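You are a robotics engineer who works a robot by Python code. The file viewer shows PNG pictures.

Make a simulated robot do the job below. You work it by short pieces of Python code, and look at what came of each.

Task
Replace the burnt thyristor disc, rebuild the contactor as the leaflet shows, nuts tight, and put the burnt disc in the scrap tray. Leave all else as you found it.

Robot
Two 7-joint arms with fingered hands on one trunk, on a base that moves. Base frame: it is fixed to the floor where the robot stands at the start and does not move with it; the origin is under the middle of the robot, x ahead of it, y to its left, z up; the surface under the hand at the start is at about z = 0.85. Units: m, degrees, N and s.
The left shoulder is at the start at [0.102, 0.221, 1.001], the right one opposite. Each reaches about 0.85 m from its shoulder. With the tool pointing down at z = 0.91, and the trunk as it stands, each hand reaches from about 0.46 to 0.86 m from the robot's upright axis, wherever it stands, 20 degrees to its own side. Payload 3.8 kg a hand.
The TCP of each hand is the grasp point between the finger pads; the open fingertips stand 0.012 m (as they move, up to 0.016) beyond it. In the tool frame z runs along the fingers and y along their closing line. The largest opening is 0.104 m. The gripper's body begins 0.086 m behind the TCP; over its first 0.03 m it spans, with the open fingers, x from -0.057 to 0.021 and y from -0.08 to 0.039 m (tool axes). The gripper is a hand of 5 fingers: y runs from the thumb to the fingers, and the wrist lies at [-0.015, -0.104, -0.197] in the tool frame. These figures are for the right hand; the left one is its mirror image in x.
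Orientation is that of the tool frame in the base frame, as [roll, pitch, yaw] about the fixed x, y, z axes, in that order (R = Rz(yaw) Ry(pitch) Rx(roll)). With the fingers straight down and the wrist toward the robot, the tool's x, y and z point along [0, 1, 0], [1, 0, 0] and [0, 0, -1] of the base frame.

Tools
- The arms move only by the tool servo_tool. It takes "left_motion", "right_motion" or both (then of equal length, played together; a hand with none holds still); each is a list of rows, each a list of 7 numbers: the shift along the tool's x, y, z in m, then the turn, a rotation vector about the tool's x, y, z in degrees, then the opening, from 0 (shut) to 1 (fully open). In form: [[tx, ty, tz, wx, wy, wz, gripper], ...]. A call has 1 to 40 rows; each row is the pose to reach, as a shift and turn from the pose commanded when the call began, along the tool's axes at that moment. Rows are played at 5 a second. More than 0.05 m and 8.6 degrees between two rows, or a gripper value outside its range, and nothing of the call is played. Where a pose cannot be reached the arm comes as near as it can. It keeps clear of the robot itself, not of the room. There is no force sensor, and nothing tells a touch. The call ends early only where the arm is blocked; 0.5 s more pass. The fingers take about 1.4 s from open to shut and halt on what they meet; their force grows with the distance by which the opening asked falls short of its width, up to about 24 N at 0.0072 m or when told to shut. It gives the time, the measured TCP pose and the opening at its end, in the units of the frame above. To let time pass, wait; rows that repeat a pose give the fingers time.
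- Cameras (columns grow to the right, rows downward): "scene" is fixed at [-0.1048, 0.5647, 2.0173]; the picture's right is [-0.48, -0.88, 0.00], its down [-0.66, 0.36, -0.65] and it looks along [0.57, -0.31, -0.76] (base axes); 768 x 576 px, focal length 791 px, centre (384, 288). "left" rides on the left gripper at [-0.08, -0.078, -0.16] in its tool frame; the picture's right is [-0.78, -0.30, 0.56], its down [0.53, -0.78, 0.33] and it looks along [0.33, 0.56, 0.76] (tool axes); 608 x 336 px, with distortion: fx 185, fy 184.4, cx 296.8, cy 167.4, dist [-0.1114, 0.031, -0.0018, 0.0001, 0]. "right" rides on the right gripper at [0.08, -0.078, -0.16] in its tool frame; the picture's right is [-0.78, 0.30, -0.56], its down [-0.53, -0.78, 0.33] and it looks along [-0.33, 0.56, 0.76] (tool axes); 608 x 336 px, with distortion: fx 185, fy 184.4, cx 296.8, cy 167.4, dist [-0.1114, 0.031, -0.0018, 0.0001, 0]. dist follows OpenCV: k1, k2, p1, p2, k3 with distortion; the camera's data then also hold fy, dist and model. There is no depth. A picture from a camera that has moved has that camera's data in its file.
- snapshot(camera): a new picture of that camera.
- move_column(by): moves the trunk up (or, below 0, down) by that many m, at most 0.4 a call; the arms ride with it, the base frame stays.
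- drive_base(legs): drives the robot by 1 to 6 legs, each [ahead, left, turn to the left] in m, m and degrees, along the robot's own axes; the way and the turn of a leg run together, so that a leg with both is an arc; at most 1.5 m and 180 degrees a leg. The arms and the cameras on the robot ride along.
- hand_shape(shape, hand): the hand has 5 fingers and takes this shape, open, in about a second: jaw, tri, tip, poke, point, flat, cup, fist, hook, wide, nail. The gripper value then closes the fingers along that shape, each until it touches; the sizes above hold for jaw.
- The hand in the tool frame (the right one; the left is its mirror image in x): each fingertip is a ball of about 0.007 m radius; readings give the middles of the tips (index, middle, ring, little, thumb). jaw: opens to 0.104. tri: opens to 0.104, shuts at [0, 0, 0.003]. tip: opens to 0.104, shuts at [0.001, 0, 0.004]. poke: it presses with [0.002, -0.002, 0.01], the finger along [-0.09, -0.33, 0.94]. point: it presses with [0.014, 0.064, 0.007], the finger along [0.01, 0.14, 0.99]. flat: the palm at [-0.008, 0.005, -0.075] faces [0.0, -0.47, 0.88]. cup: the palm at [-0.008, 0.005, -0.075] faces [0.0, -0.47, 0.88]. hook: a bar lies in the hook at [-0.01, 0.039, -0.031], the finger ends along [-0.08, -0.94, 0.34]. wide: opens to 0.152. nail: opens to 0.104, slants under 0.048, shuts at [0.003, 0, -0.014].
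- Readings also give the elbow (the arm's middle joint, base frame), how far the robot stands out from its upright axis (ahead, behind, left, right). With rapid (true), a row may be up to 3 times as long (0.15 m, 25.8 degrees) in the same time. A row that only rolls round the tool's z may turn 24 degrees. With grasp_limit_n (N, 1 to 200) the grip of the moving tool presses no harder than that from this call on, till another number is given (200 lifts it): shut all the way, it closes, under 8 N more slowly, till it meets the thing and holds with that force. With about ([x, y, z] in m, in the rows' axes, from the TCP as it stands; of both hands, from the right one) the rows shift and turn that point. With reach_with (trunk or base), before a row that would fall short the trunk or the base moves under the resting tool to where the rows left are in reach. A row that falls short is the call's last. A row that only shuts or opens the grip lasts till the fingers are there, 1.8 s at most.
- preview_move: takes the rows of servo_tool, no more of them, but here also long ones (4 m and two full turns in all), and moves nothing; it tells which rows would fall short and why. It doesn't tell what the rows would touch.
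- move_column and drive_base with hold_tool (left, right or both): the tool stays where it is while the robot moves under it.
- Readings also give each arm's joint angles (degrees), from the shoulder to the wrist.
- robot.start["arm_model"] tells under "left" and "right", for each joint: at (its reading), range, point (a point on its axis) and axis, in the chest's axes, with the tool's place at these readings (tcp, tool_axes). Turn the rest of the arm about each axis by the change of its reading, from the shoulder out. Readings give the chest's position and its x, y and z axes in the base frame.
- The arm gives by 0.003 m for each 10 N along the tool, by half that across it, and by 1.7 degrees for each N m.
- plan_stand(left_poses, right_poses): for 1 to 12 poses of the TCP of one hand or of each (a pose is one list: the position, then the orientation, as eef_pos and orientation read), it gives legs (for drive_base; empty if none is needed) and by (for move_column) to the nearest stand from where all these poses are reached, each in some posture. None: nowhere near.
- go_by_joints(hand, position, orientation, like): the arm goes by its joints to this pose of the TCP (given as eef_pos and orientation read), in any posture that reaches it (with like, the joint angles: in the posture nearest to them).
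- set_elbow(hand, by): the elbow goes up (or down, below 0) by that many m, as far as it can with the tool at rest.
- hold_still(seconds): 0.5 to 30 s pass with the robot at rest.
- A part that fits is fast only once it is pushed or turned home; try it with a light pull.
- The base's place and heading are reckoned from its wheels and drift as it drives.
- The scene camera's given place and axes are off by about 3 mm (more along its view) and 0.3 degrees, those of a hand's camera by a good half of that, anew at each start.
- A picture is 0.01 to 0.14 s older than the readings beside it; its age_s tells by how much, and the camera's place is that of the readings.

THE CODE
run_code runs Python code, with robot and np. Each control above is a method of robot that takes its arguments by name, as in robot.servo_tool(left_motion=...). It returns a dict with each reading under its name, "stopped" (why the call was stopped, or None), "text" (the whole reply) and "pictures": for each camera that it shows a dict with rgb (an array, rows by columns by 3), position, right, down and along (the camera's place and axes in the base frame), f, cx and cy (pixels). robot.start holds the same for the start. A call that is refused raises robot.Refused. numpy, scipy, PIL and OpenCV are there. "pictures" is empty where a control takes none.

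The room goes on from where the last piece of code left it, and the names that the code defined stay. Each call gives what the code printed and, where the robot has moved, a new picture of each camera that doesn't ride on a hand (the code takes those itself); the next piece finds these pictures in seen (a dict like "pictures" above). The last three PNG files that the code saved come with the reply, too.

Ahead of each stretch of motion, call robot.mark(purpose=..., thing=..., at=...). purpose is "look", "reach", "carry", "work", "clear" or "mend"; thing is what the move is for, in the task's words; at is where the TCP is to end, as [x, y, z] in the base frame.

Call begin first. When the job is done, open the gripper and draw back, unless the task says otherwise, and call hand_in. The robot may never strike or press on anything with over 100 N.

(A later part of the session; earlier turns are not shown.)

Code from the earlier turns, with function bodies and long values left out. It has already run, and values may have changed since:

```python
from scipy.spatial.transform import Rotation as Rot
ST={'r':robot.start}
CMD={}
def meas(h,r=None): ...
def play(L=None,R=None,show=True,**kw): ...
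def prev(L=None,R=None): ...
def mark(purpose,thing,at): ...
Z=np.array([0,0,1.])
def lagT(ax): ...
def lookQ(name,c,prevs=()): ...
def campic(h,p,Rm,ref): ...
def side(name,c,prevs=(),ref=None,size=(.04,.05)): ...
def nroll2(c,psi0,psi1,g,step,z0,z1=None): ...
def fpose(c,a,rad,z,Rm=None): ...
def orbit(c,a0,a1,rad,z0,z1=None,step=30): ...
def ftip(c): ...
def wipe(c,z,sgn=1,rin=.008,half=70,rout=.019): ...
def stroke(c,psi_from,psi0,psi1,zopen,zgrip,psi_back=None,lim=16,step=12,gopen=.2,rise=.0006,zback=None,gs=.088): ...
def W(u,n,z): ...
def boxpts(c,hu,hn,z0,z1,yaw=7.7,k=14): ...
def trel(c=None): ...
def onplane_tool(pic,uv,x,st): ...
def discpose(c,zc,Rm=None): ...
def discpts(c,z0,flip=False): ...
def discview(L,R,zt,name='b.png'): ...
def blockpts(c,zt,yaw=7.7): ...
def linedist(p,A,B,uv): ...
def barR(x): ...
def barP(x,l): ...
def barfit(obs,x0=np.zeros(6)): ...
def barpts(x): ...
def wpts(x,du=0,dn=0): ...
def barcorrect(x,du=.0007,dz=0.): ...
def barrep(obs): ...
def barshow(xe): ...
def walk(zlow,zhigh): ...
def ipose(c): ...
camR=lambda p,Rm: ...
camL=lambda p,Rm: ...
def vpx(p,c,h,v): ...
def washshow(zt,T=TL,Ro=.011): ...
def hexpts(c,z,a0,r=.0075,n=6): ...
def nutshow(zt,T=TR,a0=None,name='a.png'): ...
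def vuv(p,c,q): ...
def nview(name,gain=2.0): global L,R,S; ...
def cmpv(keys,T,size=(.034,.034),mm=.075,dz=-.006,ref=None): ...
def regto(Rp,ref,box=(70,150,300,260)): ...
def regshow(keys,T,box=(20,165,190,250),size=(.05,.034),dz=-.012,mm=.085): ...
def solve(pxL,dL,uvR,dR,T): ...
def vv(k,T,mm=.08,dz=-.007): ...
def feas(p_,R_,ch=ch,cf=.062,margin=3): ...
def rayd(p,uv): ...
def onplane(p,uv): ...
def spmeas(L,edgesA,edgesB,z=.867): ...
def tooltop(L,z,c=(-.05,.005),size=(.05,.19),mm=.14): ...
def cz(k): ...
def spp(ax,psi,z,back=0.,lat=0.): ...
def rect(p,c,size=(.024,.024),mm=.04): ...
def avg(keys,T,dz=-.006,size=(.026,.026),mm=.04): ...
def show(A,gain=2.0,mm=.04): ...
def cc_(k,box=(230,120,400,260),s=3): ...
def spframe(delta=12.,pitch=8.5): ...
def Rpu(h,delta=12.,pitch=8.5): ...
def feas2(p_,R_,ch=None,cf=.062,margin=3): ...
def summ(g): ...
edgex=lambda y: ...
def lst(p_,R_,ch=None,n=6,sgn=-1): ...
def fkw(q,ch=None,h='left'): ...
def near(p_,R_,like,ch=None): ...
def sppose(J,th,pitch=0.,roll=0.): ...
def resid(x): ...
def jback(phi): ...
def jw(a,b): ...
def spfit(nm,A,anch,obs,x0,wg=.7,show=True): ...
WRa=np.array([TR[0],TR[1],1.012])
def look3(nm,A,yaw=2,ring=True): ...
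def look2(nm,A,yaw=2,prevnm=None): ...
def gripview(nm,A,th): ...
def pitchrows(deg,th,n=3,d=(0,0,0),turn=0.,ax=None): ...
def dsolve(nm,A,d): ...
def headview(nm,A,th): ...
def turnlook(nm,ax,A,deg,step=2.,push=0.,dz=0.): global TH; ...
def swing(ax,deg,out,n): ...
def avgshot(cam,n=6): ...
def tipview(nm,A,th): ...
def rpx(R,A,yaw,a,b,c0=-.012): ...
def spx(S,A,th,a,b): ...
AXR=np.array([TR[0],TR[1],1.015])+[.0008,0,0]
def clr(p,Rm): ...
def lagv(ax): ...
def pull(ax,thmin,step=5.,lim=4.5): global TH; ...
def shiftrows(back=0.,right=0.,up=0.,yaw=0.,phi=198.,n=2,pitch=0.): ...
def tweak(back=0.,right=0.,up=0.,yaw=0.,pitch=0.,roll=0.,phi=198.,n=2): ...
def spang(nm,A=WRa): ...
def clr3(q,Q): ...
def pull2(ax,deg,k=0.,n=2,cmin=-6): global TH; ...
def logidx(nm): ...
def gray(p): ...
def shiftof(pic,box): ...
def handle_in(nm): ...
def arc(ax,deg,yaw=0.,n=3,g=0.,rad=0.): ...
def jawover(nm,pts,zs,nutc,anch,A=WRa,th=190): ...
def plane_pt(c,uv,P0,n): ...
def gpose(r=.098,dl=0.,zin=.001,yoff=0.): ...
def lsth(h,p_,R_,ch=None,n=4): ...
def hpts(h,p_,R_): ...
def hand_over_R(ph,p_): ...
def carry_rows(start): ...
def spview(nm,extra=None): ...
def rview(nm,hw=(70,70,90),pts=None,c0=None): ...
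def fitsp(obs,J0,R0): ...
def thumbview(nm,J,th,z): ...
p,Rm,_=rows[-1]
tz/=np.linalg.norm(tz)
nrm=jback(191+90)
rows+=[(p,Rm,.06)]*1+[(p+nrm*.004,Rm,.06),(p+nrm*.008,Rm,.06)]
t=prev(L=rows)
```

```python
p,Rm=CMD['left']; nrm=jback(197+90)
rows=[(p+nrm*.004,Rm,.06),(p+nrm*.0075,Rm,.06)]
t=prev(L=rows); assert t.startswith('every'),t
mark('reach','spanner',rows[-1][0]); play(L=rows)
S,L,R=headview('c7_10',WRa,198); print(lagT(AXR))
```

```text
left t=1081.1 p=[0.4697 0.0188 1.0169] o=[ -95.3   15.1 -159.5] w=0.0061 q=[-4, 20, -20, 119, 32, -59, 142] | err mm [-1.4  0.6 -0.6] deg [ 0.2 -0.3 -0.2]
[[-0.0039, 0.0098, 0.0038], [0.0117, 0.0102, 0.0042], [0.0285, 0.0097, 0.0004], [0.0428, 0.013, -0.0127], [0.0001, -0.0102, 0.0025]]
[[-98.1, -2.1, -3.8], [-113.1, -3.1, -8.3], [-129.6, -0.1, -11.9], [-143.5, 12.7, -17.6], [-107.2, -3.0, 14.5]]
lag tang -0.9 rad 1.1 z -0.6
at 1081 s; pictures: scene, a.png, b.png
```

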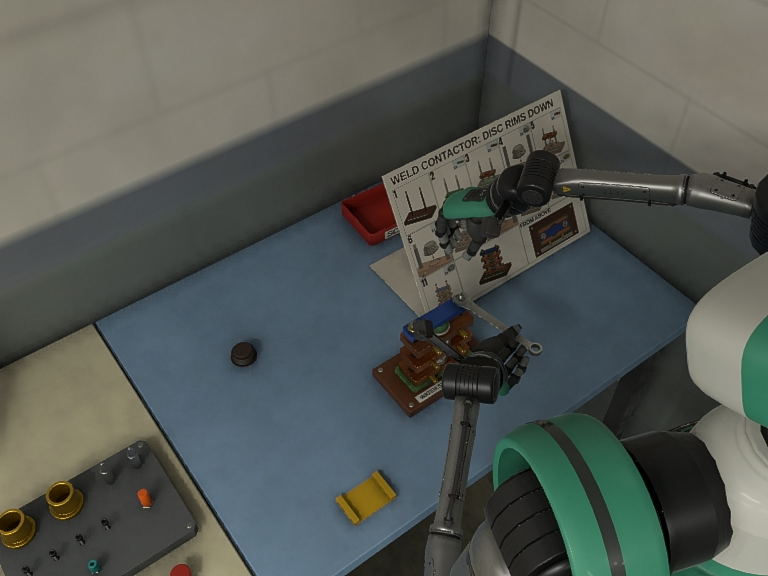

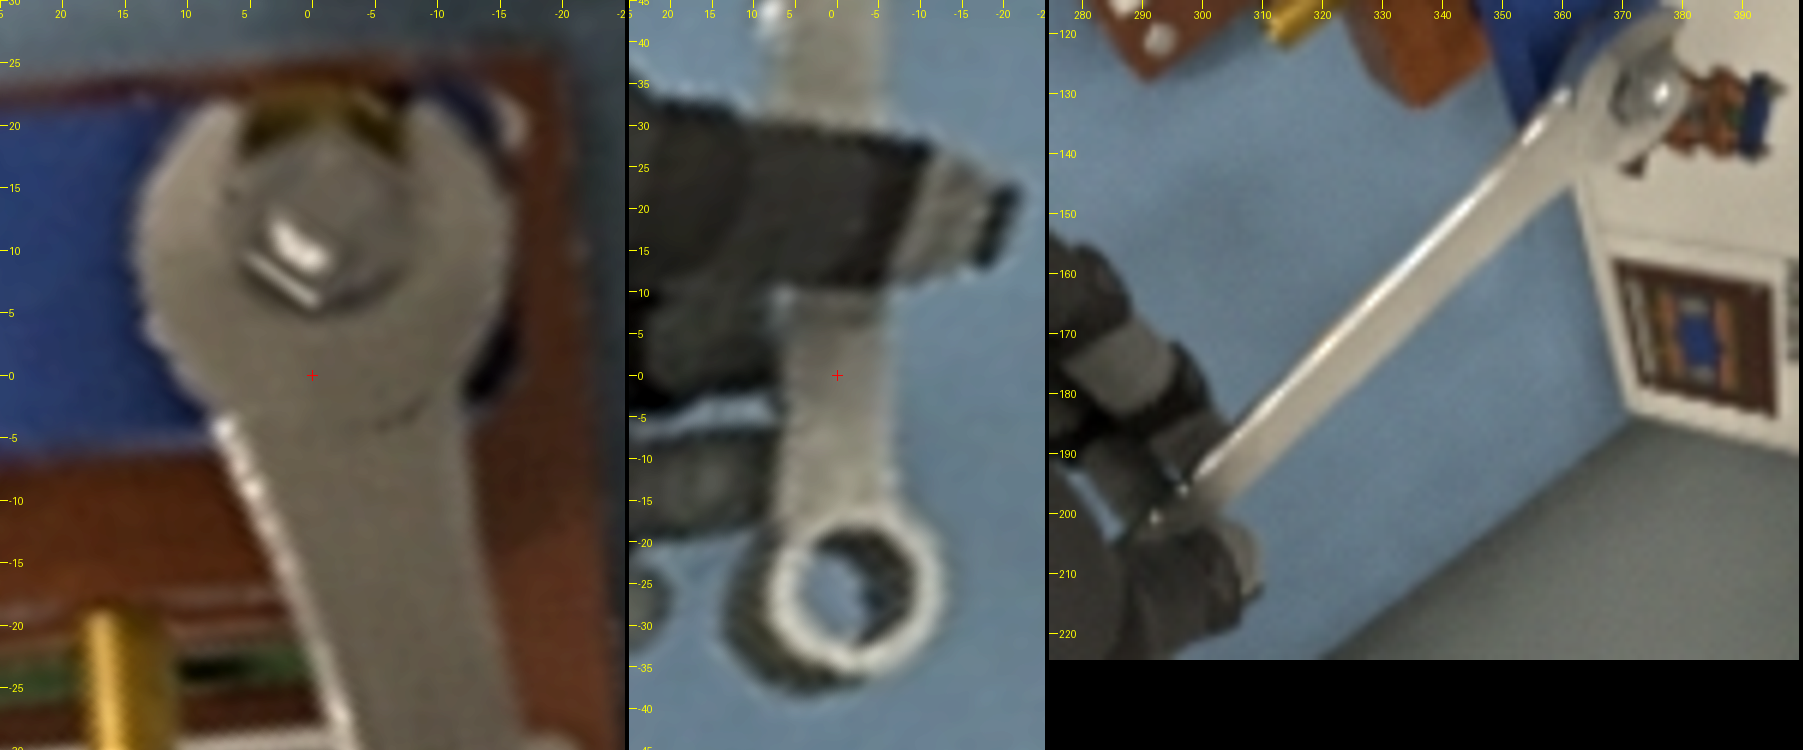

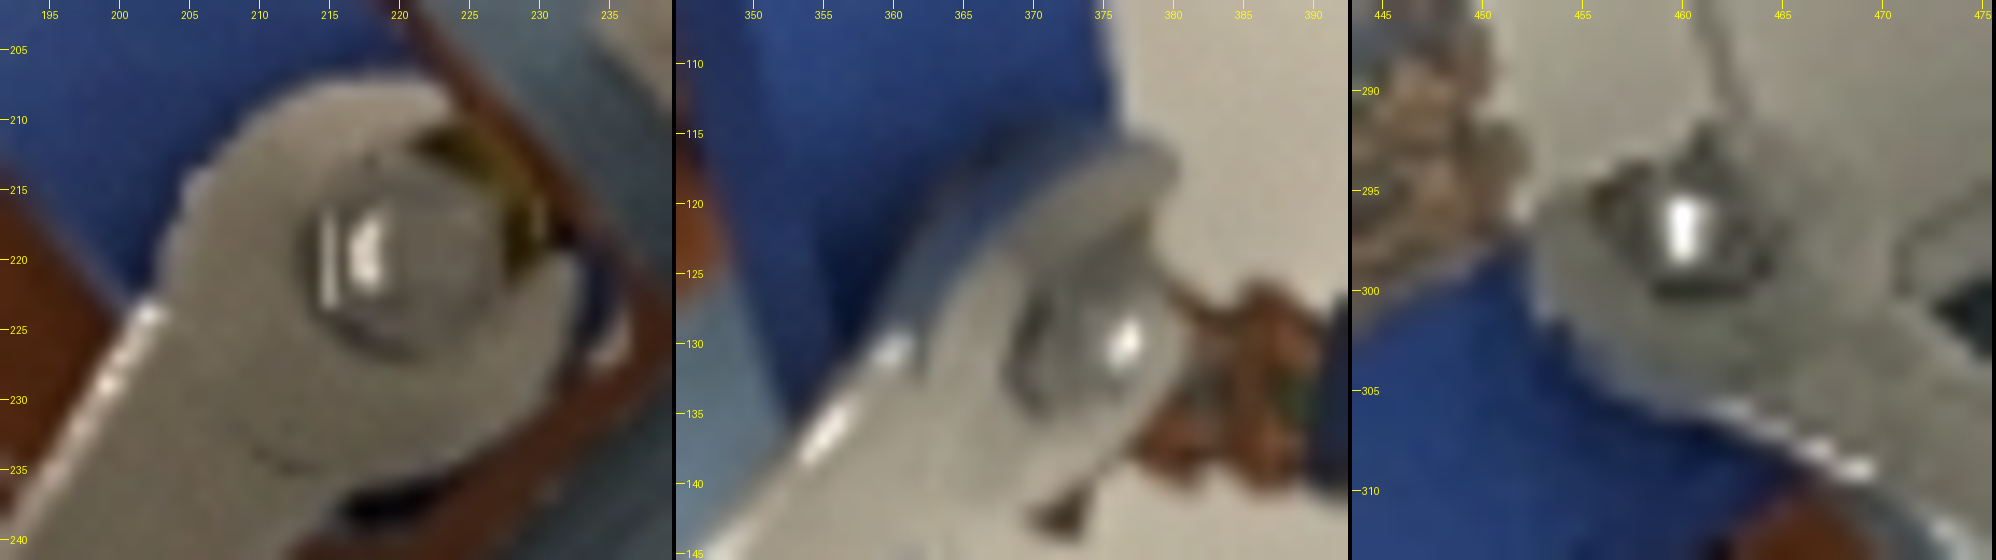

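```python
p,Rm=CMD['left']; nrm=jback(198+90)
q=p+nrm*.002+[0,0,-.001]
rows=[(q,Rm,.06)]+[(q,Rm,0.)]*5
mark('reach','spanner',q); play(L=rows,grasp_limit_n=200)
TH=198.
pull2(AXR,8,k=0.3,n=2)
S,L,R=headview('c7_11',WRa,190); print(lagT(AXR))
```

```text
left t=1082.9 p=[0.4703 0.0157 1.0167] o=[ -95.2   15.2 -159.5] w=0.0000 q=[-3, 20, -21, 119, 32, -59, 142] | err mm [-1.4 -0.6  0.2] deg [ 0.2 -0.4 -0.2]
190.0 lag tang 5.8 rad 3.3 z -0.9 (46, 13)
[[-0.0085, 0.0069, 0.0039], [0.0112, -0.0011, 0.0009], [0.027, 0.0021, -0.0002], [0.0417, 0.0041, -0.0119], [-0.002, 0.0005, -0.0008]]
[[-96.3, -10.0, -1.2], [-117.6, -10.7, 1.8], [-132.1, -11.4, -5.2], [-147.6, -1.6, -9.9], [-104.8, -7.0, 3.7]]
lag tang 5.8 rad 3.3 z -0.9
at 1084 s; pictures: scene, a.png, b.png
```

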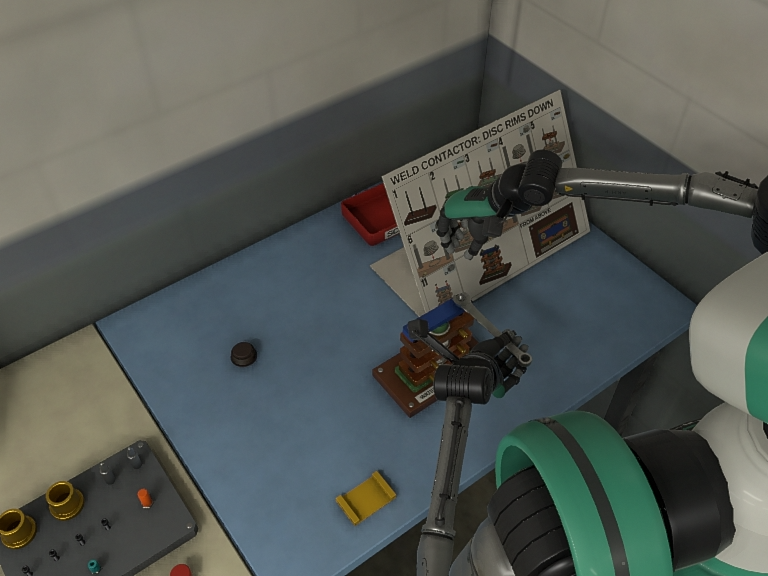

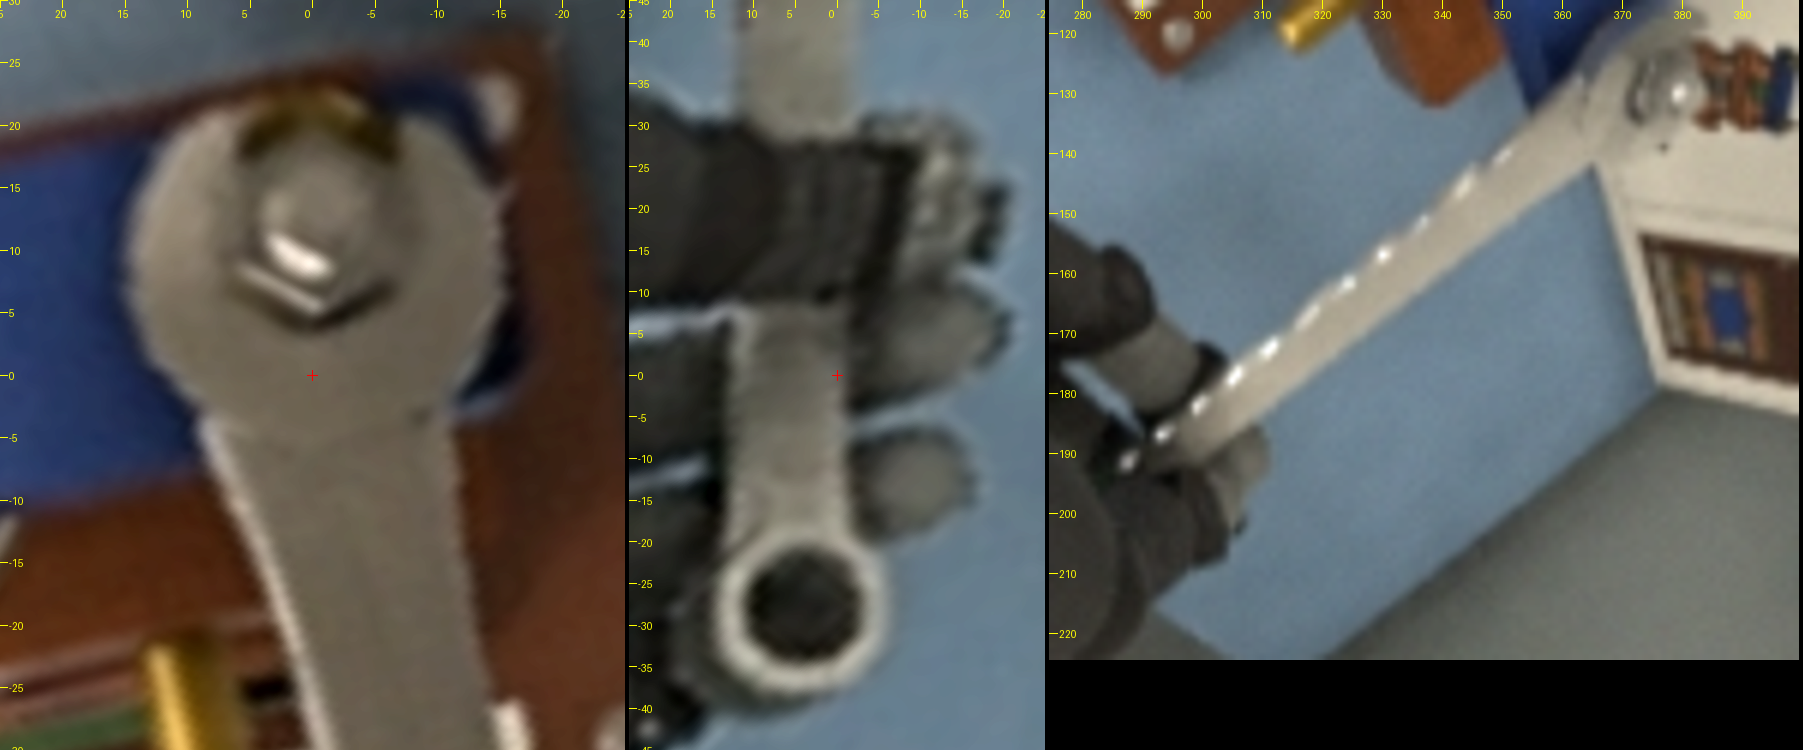

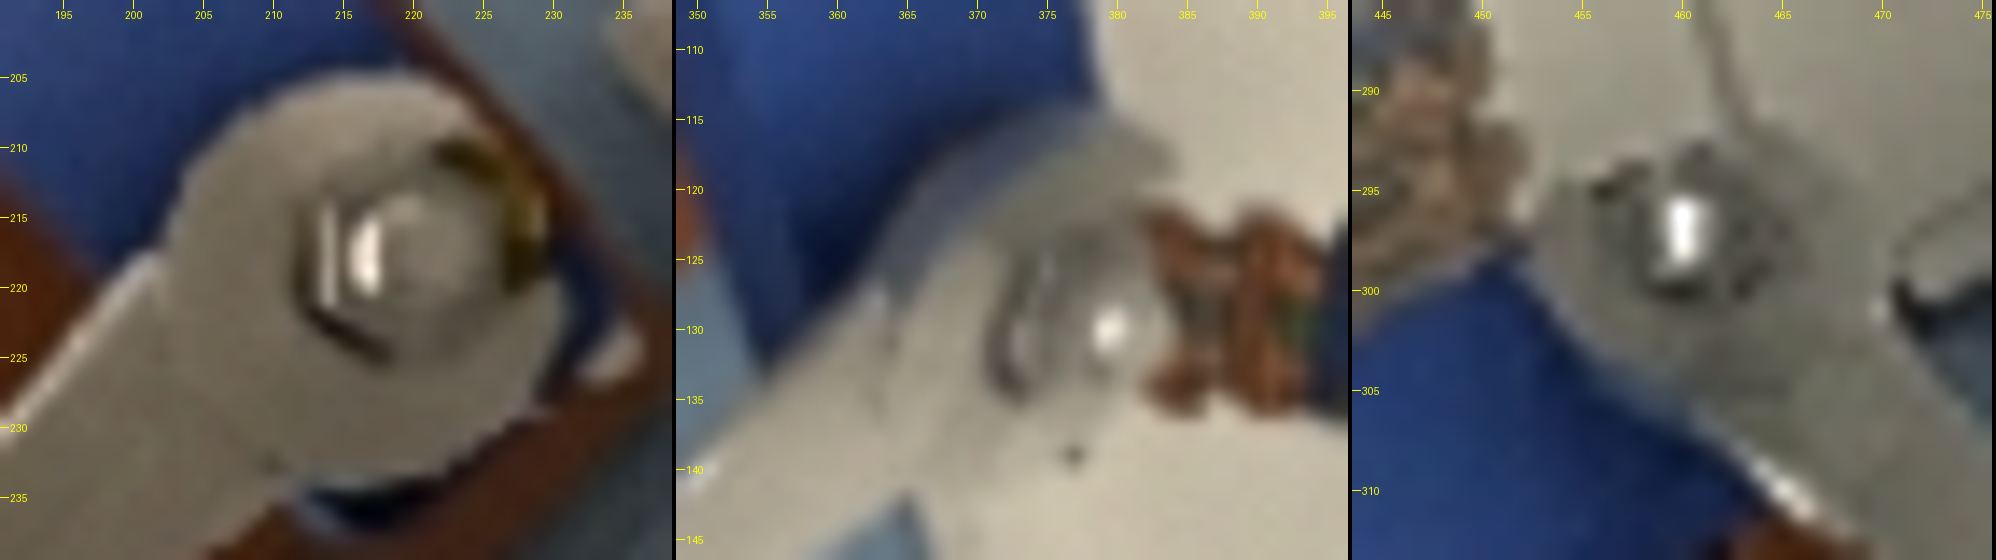

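```python
def lagn(ax):
    p,Rm=meas('left'); c,Rc=CMD['left']; rad=(c-ax)*[1,1,0]; rad/=np.linalg.norm(rad); t=np.cross(Z,rad); return (p-c)@t*1e3
for i in range(2):
    pull2(AXR,4,k=0.5,n=1)
    print(ST['r']['left_fingertips'][4], np.degrees(Rot.from_matrix(meas('left')[1]@CMD['left'][1].T).as_rotvec()).round(1))
    if lagn(AXR)>12: break
S,L,R=headview('c7_12',WRa,185); print(lagT(AXR))
```

```text
186.0 lag tang 2.8 rad 1.9 z -1.6 (47, 14)
[-0.0007, 0.0023, -0.0003] [ 0.2  0.2 -0. ]
182.0 lag tang 5.7 rad 3.4 z -0.7 (45, 13)
[-0.0016, 0.0034, 0.0001] [-0.1  0.7 -0.4]
[[-0.0132, 0.005, 0.0025], [0.0107, -0.0021, -0.0001], [0.0268, -0.0007, 0.0004], [0.0424, 0.0026, -0.0124], [-0.0016, 0.0034, 0.0001]]
[[-92.8, -2.2, 1.9], [-117.7, -4.1, 3.2], [-132.8, -6.8, -2.0], [-149.3, 3.8, -7.9], [-104.7, -1.8, 0.9]]
lag tang 5.7 rad 3.4 z -0.7
at 1086 s; pictures: scene, a.png, b.png
```

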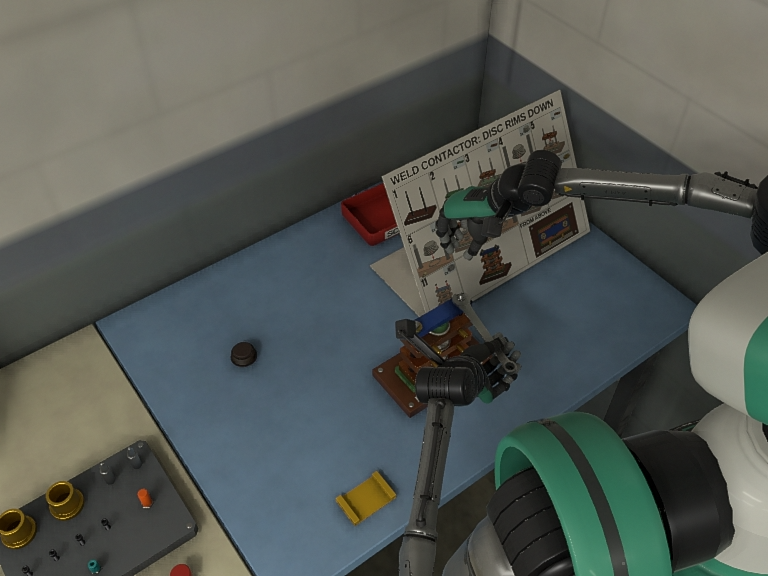

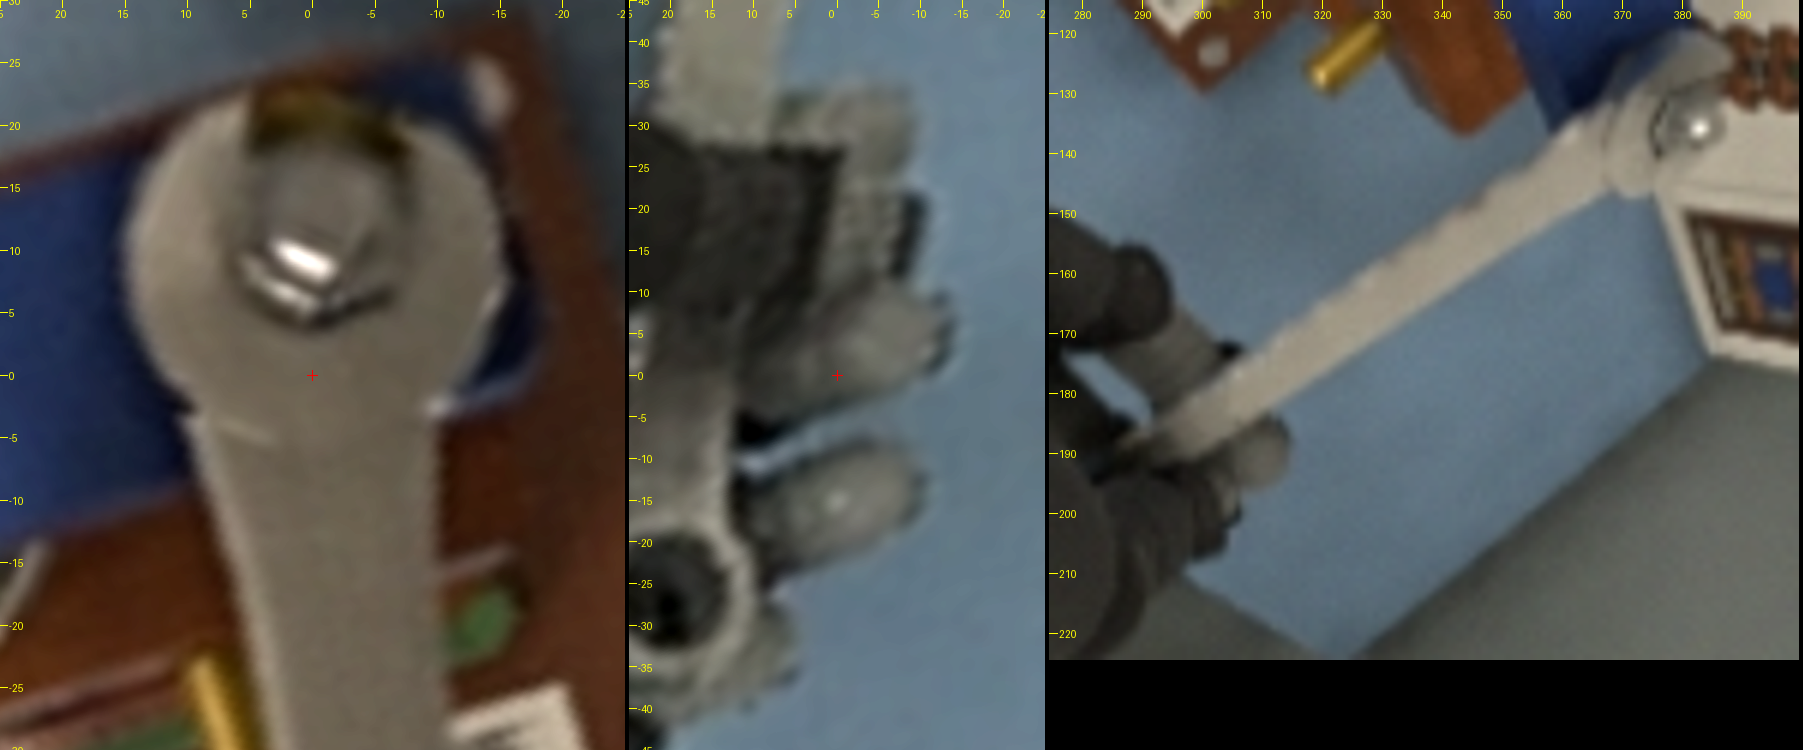

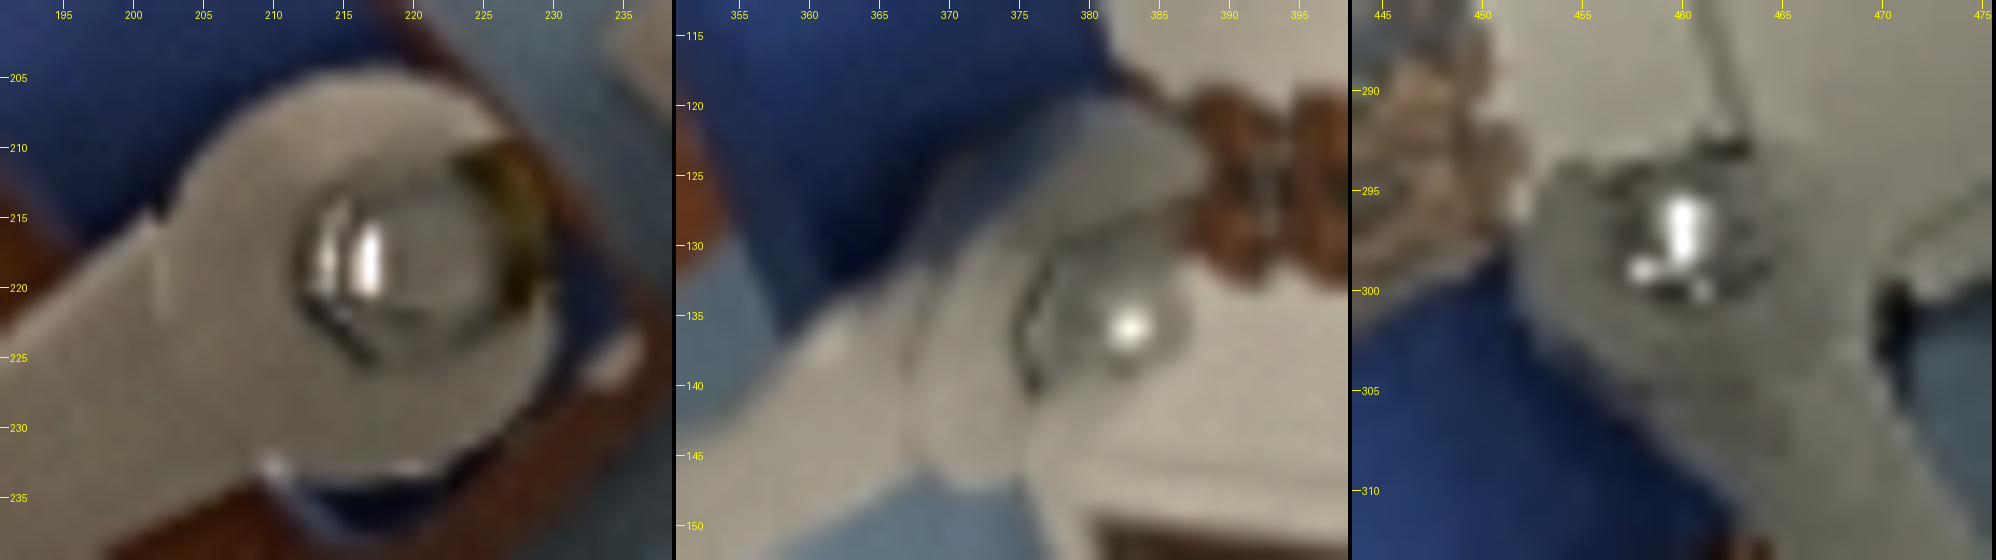

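```python
for i in range(3):
    pull2(AXR,5,k=0.9,n=1)
    print(ST['r']['left_fingertips'][4], np.degrees(Rot.from_matrix(meas('left')[1]@CMD['left'][1].T).as_rotvec()).round(1))
    if lagn(AXR)>11: break
S,L,R=headview('c7_13',WRa,TH-4); print(lagT(AXR))
```

```text
177.0 lag tang 13.6 rad 3.9 z -0.0 (38, 13)
[-0.0015, 0.0018, -0.0002] [-0.   0.8 -0.7]
[[-0.0116, 0.0054, 0.0042], [0.0107, -0.0021, -0.0001], [0.0268, -0.0007, 0.0004], [0.0426, 0.0043, -0.0132], [-0.0015, 0.0018, -0.0002]]
[[-92.6, -23.3, 1.7], [-116.2, -26.3, 4.0], [-130.8, -30.9, -1.3], [-148.5, -21.5, -8.7], [-104.0, -22.3, 3.1]]
lag tang 13.6 rad 3.9 z -0.0
at 1086 s; pictures: scene, a.png, b.png
```

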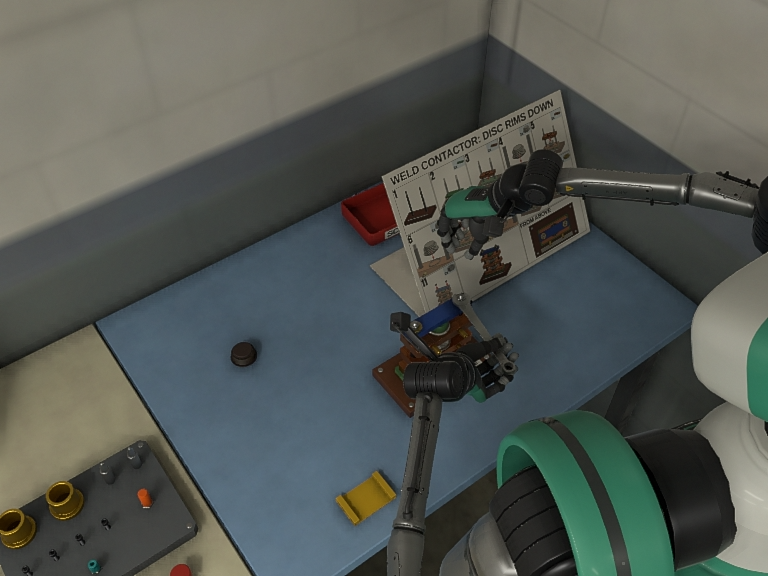

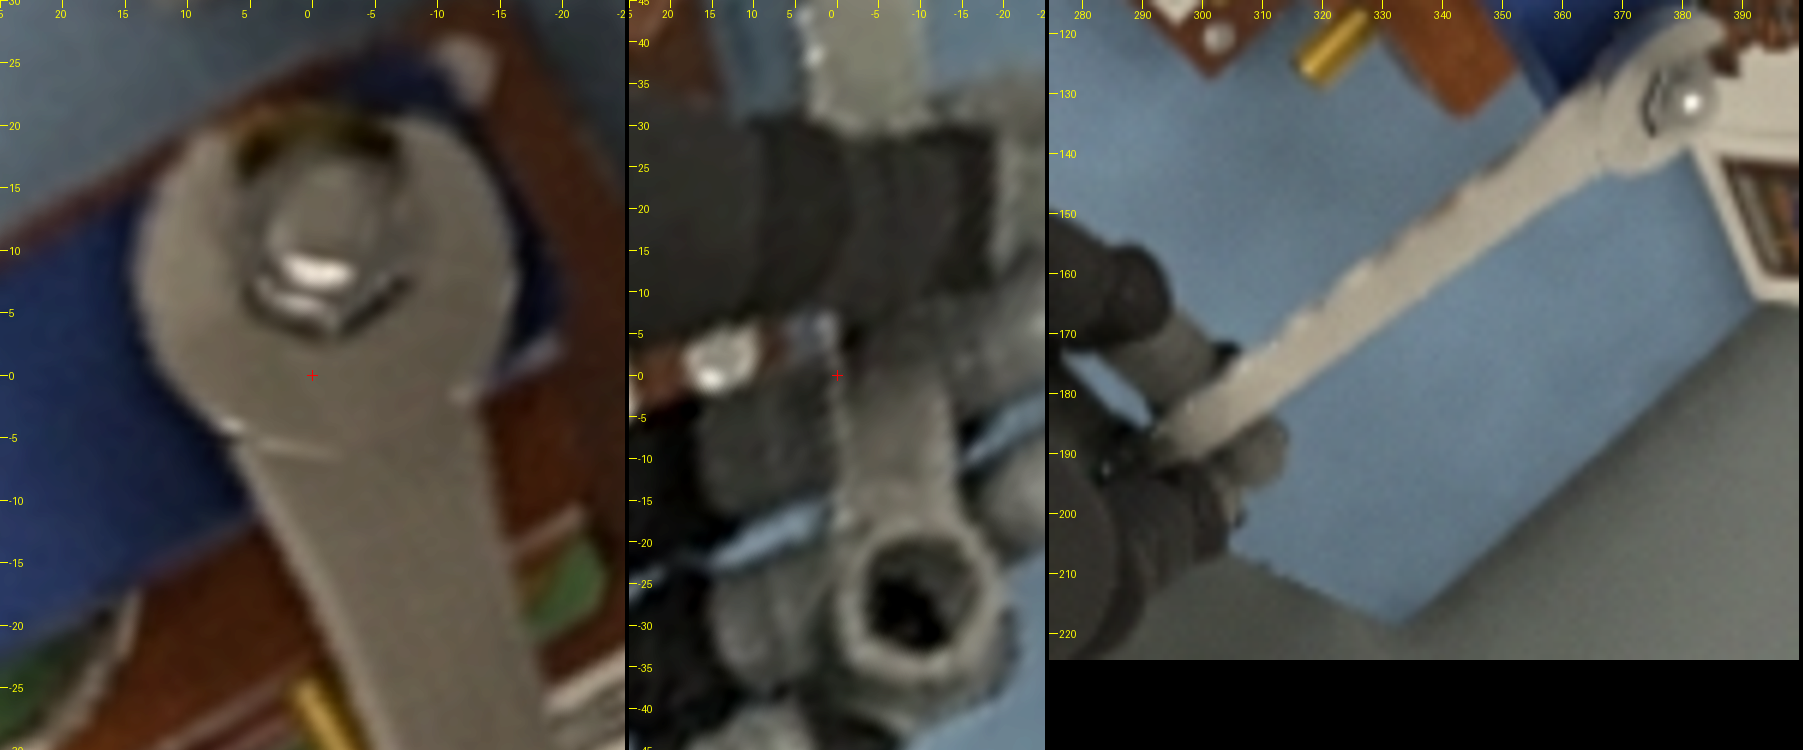

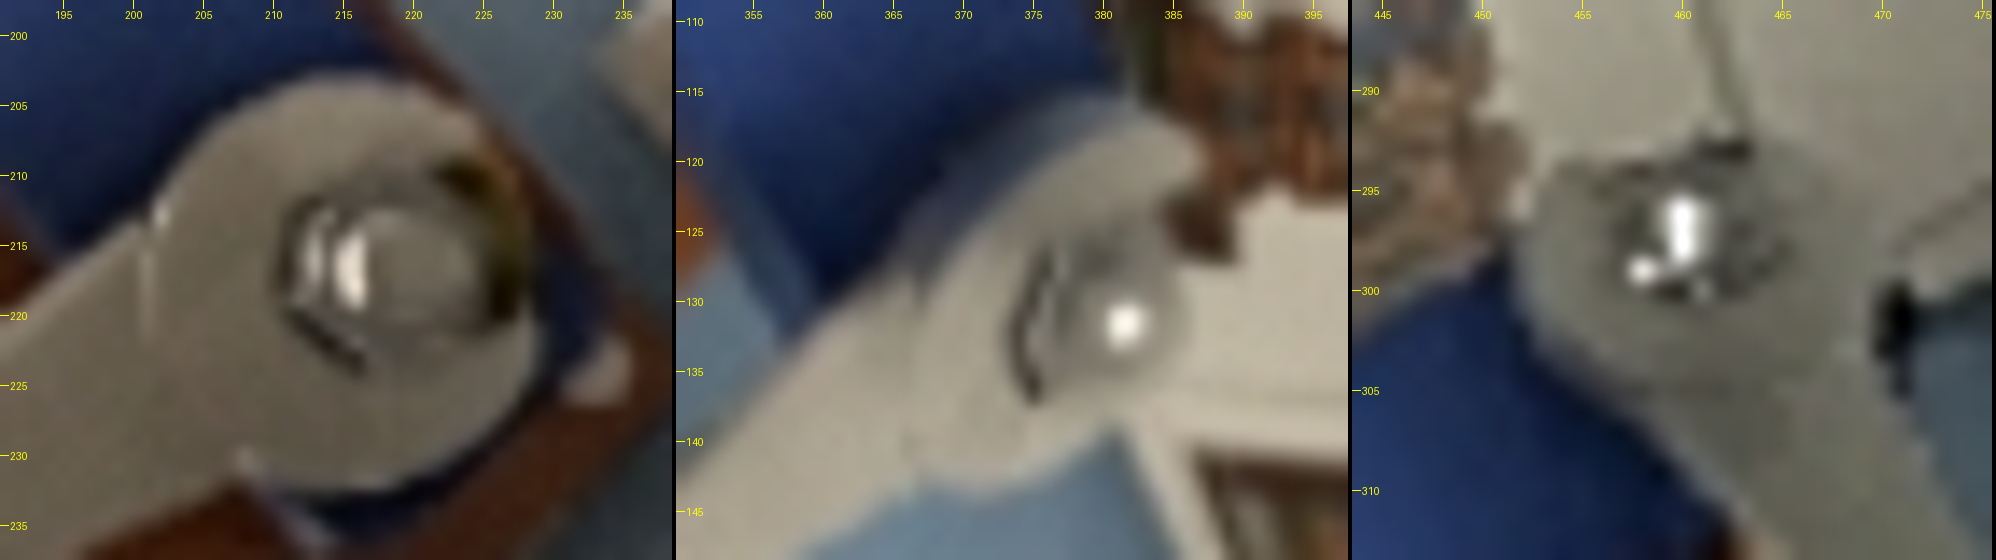

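```python
print(np.linalg.norm((CMD['left'][0]-AXR)[:2]), Rot.from_matrix(CMD['left'][1]).as_euler('xyz',degrees=True))
rows=arc(AXR,7.0,yaw=0.,n=2,g=0.,rad=.002)
t=prev(L=rows); assert t.startswith('every'),t
mark('work','right nut',rows[-1][0]); play(L=rows); TH+=7
print(lagT(AXR))
S,L,R=headview('c7_14',WRa,177)
```

```text
0.1043224654902677 [ -95.1915   14.7425 -170.2117]
left t=1087.1 p=[0.4608 0.0383 1.0147] o=[ -95.4   14.5 -170.5] w=0.0000 q=[-2, 28, -18, 117, 51, -61, 129] | err mm [-3.5 -2.7 -1.8] deg [ 0.2  0.3 -0.2]
lag tang 2.4 rad 3.7 z -1.8
[[-0.0116, 0.0063, 0.0044], [0.0098, -0.0017, 0.0006], [0.0268, -0.0007, 0.0004], [0.0426, 0.0043, -0.0132], [-0.002, 0.004, -0.0006]]
[[-94.4, -18.9, -0.9], [-117.3, -20.9, 1.8], [-133.2, -24.1, -3.4], [-150.3, -13.6, -10.9], [-105.2, -16.4, -0.6]]
at 1087 s; pictures: scene, a.png, b.png
```

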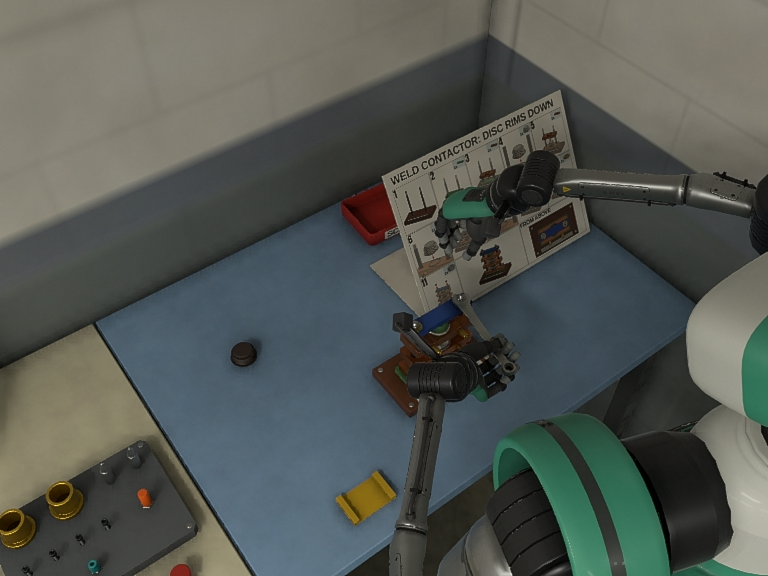

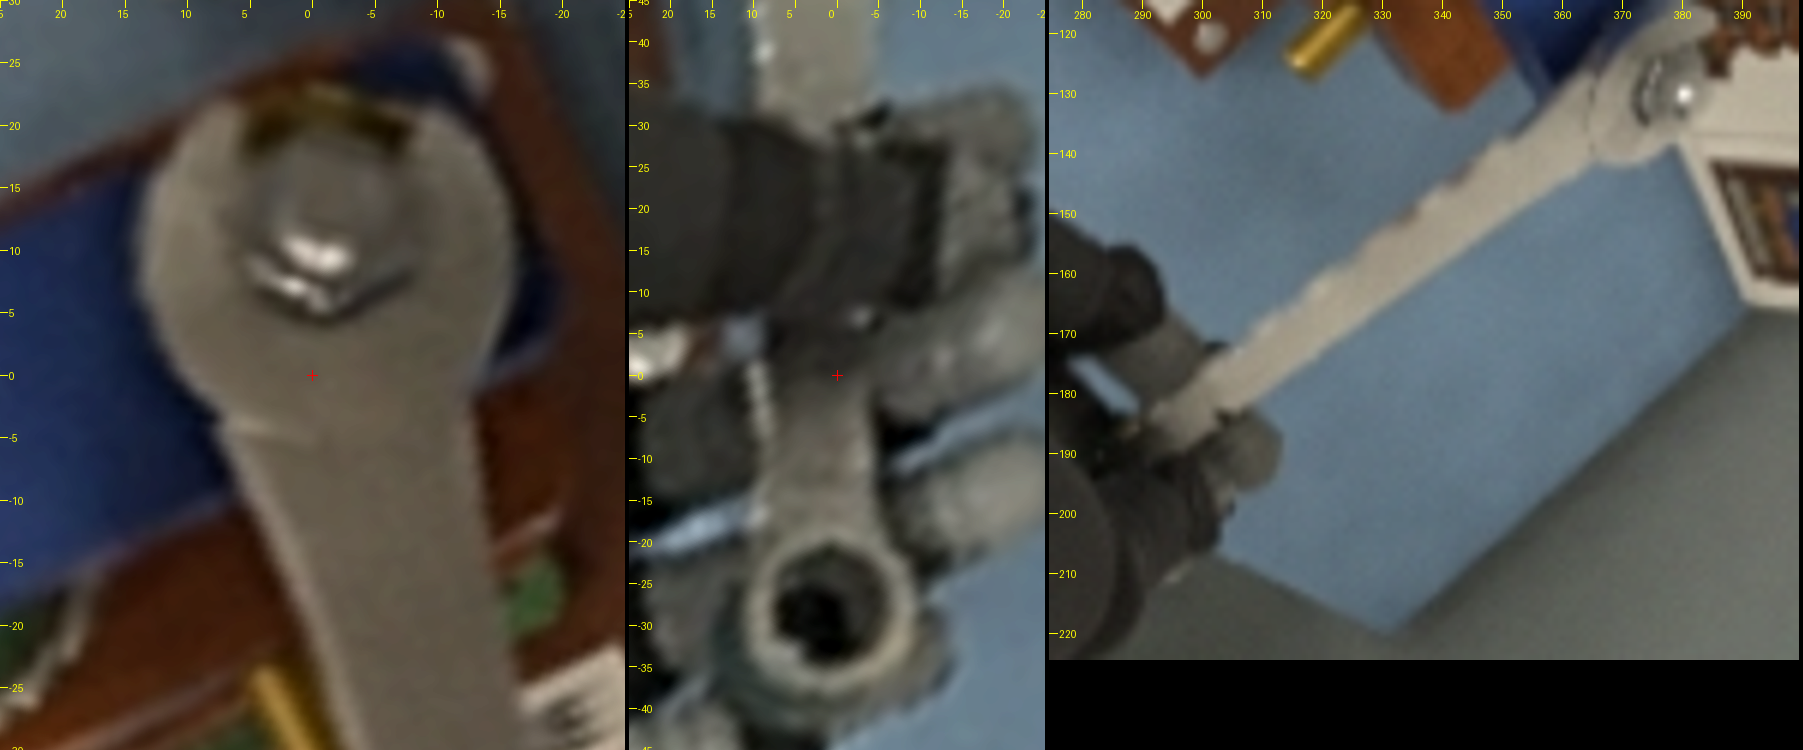

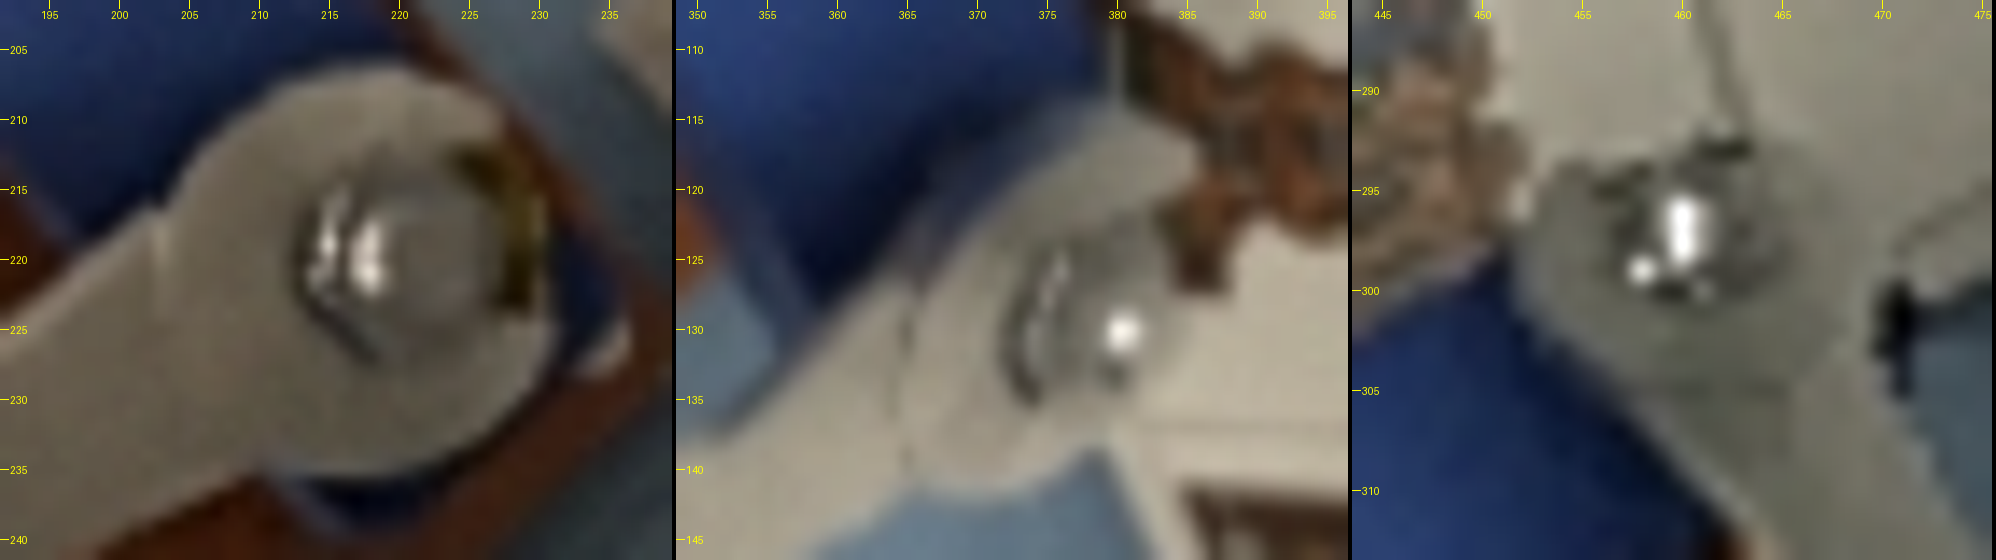

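```python
p,Rm=CMD['left']; up=np.array([0,0,.003])
rows=[(p+up*.5,Rm,.04),(p+up,Rm,.08),(p+up,Rm,.08)]
cw=jback(177-90); out=jback(177)
rows+=[(p+up+cw*.0135*k/3+out*.001*k/3,Rm,.08) for k in (1,2,3)]
t=prev(L=rows); assert t.startswith('every'),t
mark('reach','spanner',rows[-1][0]); play(L=rows)
S,L,R=headview('c7_15',WRa,177)
```

```text
left t=1088.8 p=[0.4619 0.0507 1.0199] o=[ -95.3   14.5 -170.5] w=0.0069 q=[-3, 30, -16, 118, 53, -60, 129] | err mm [-2.1 -3.9  0.4] deg [ 0.1  0.3 -0.3]
[[-0.0104, 0.0145, 0.005], [0.0113, 0.0065, 0.0021], [0.0271, 0.0062, 0.0], [0.0433, 0.0098, -0.0134], [-0.0012, -0.003, -0.0006]]
[[-93.1, -6.2, -3.9], [-116.1, -9.0, -1.4], [-131.6, -10.4, -4.9], [-149.3, -0.3, -11.2], [-107.0, -5.2, 11.1]]
at 1089 s; pictures: scene, a.png, b.png
```

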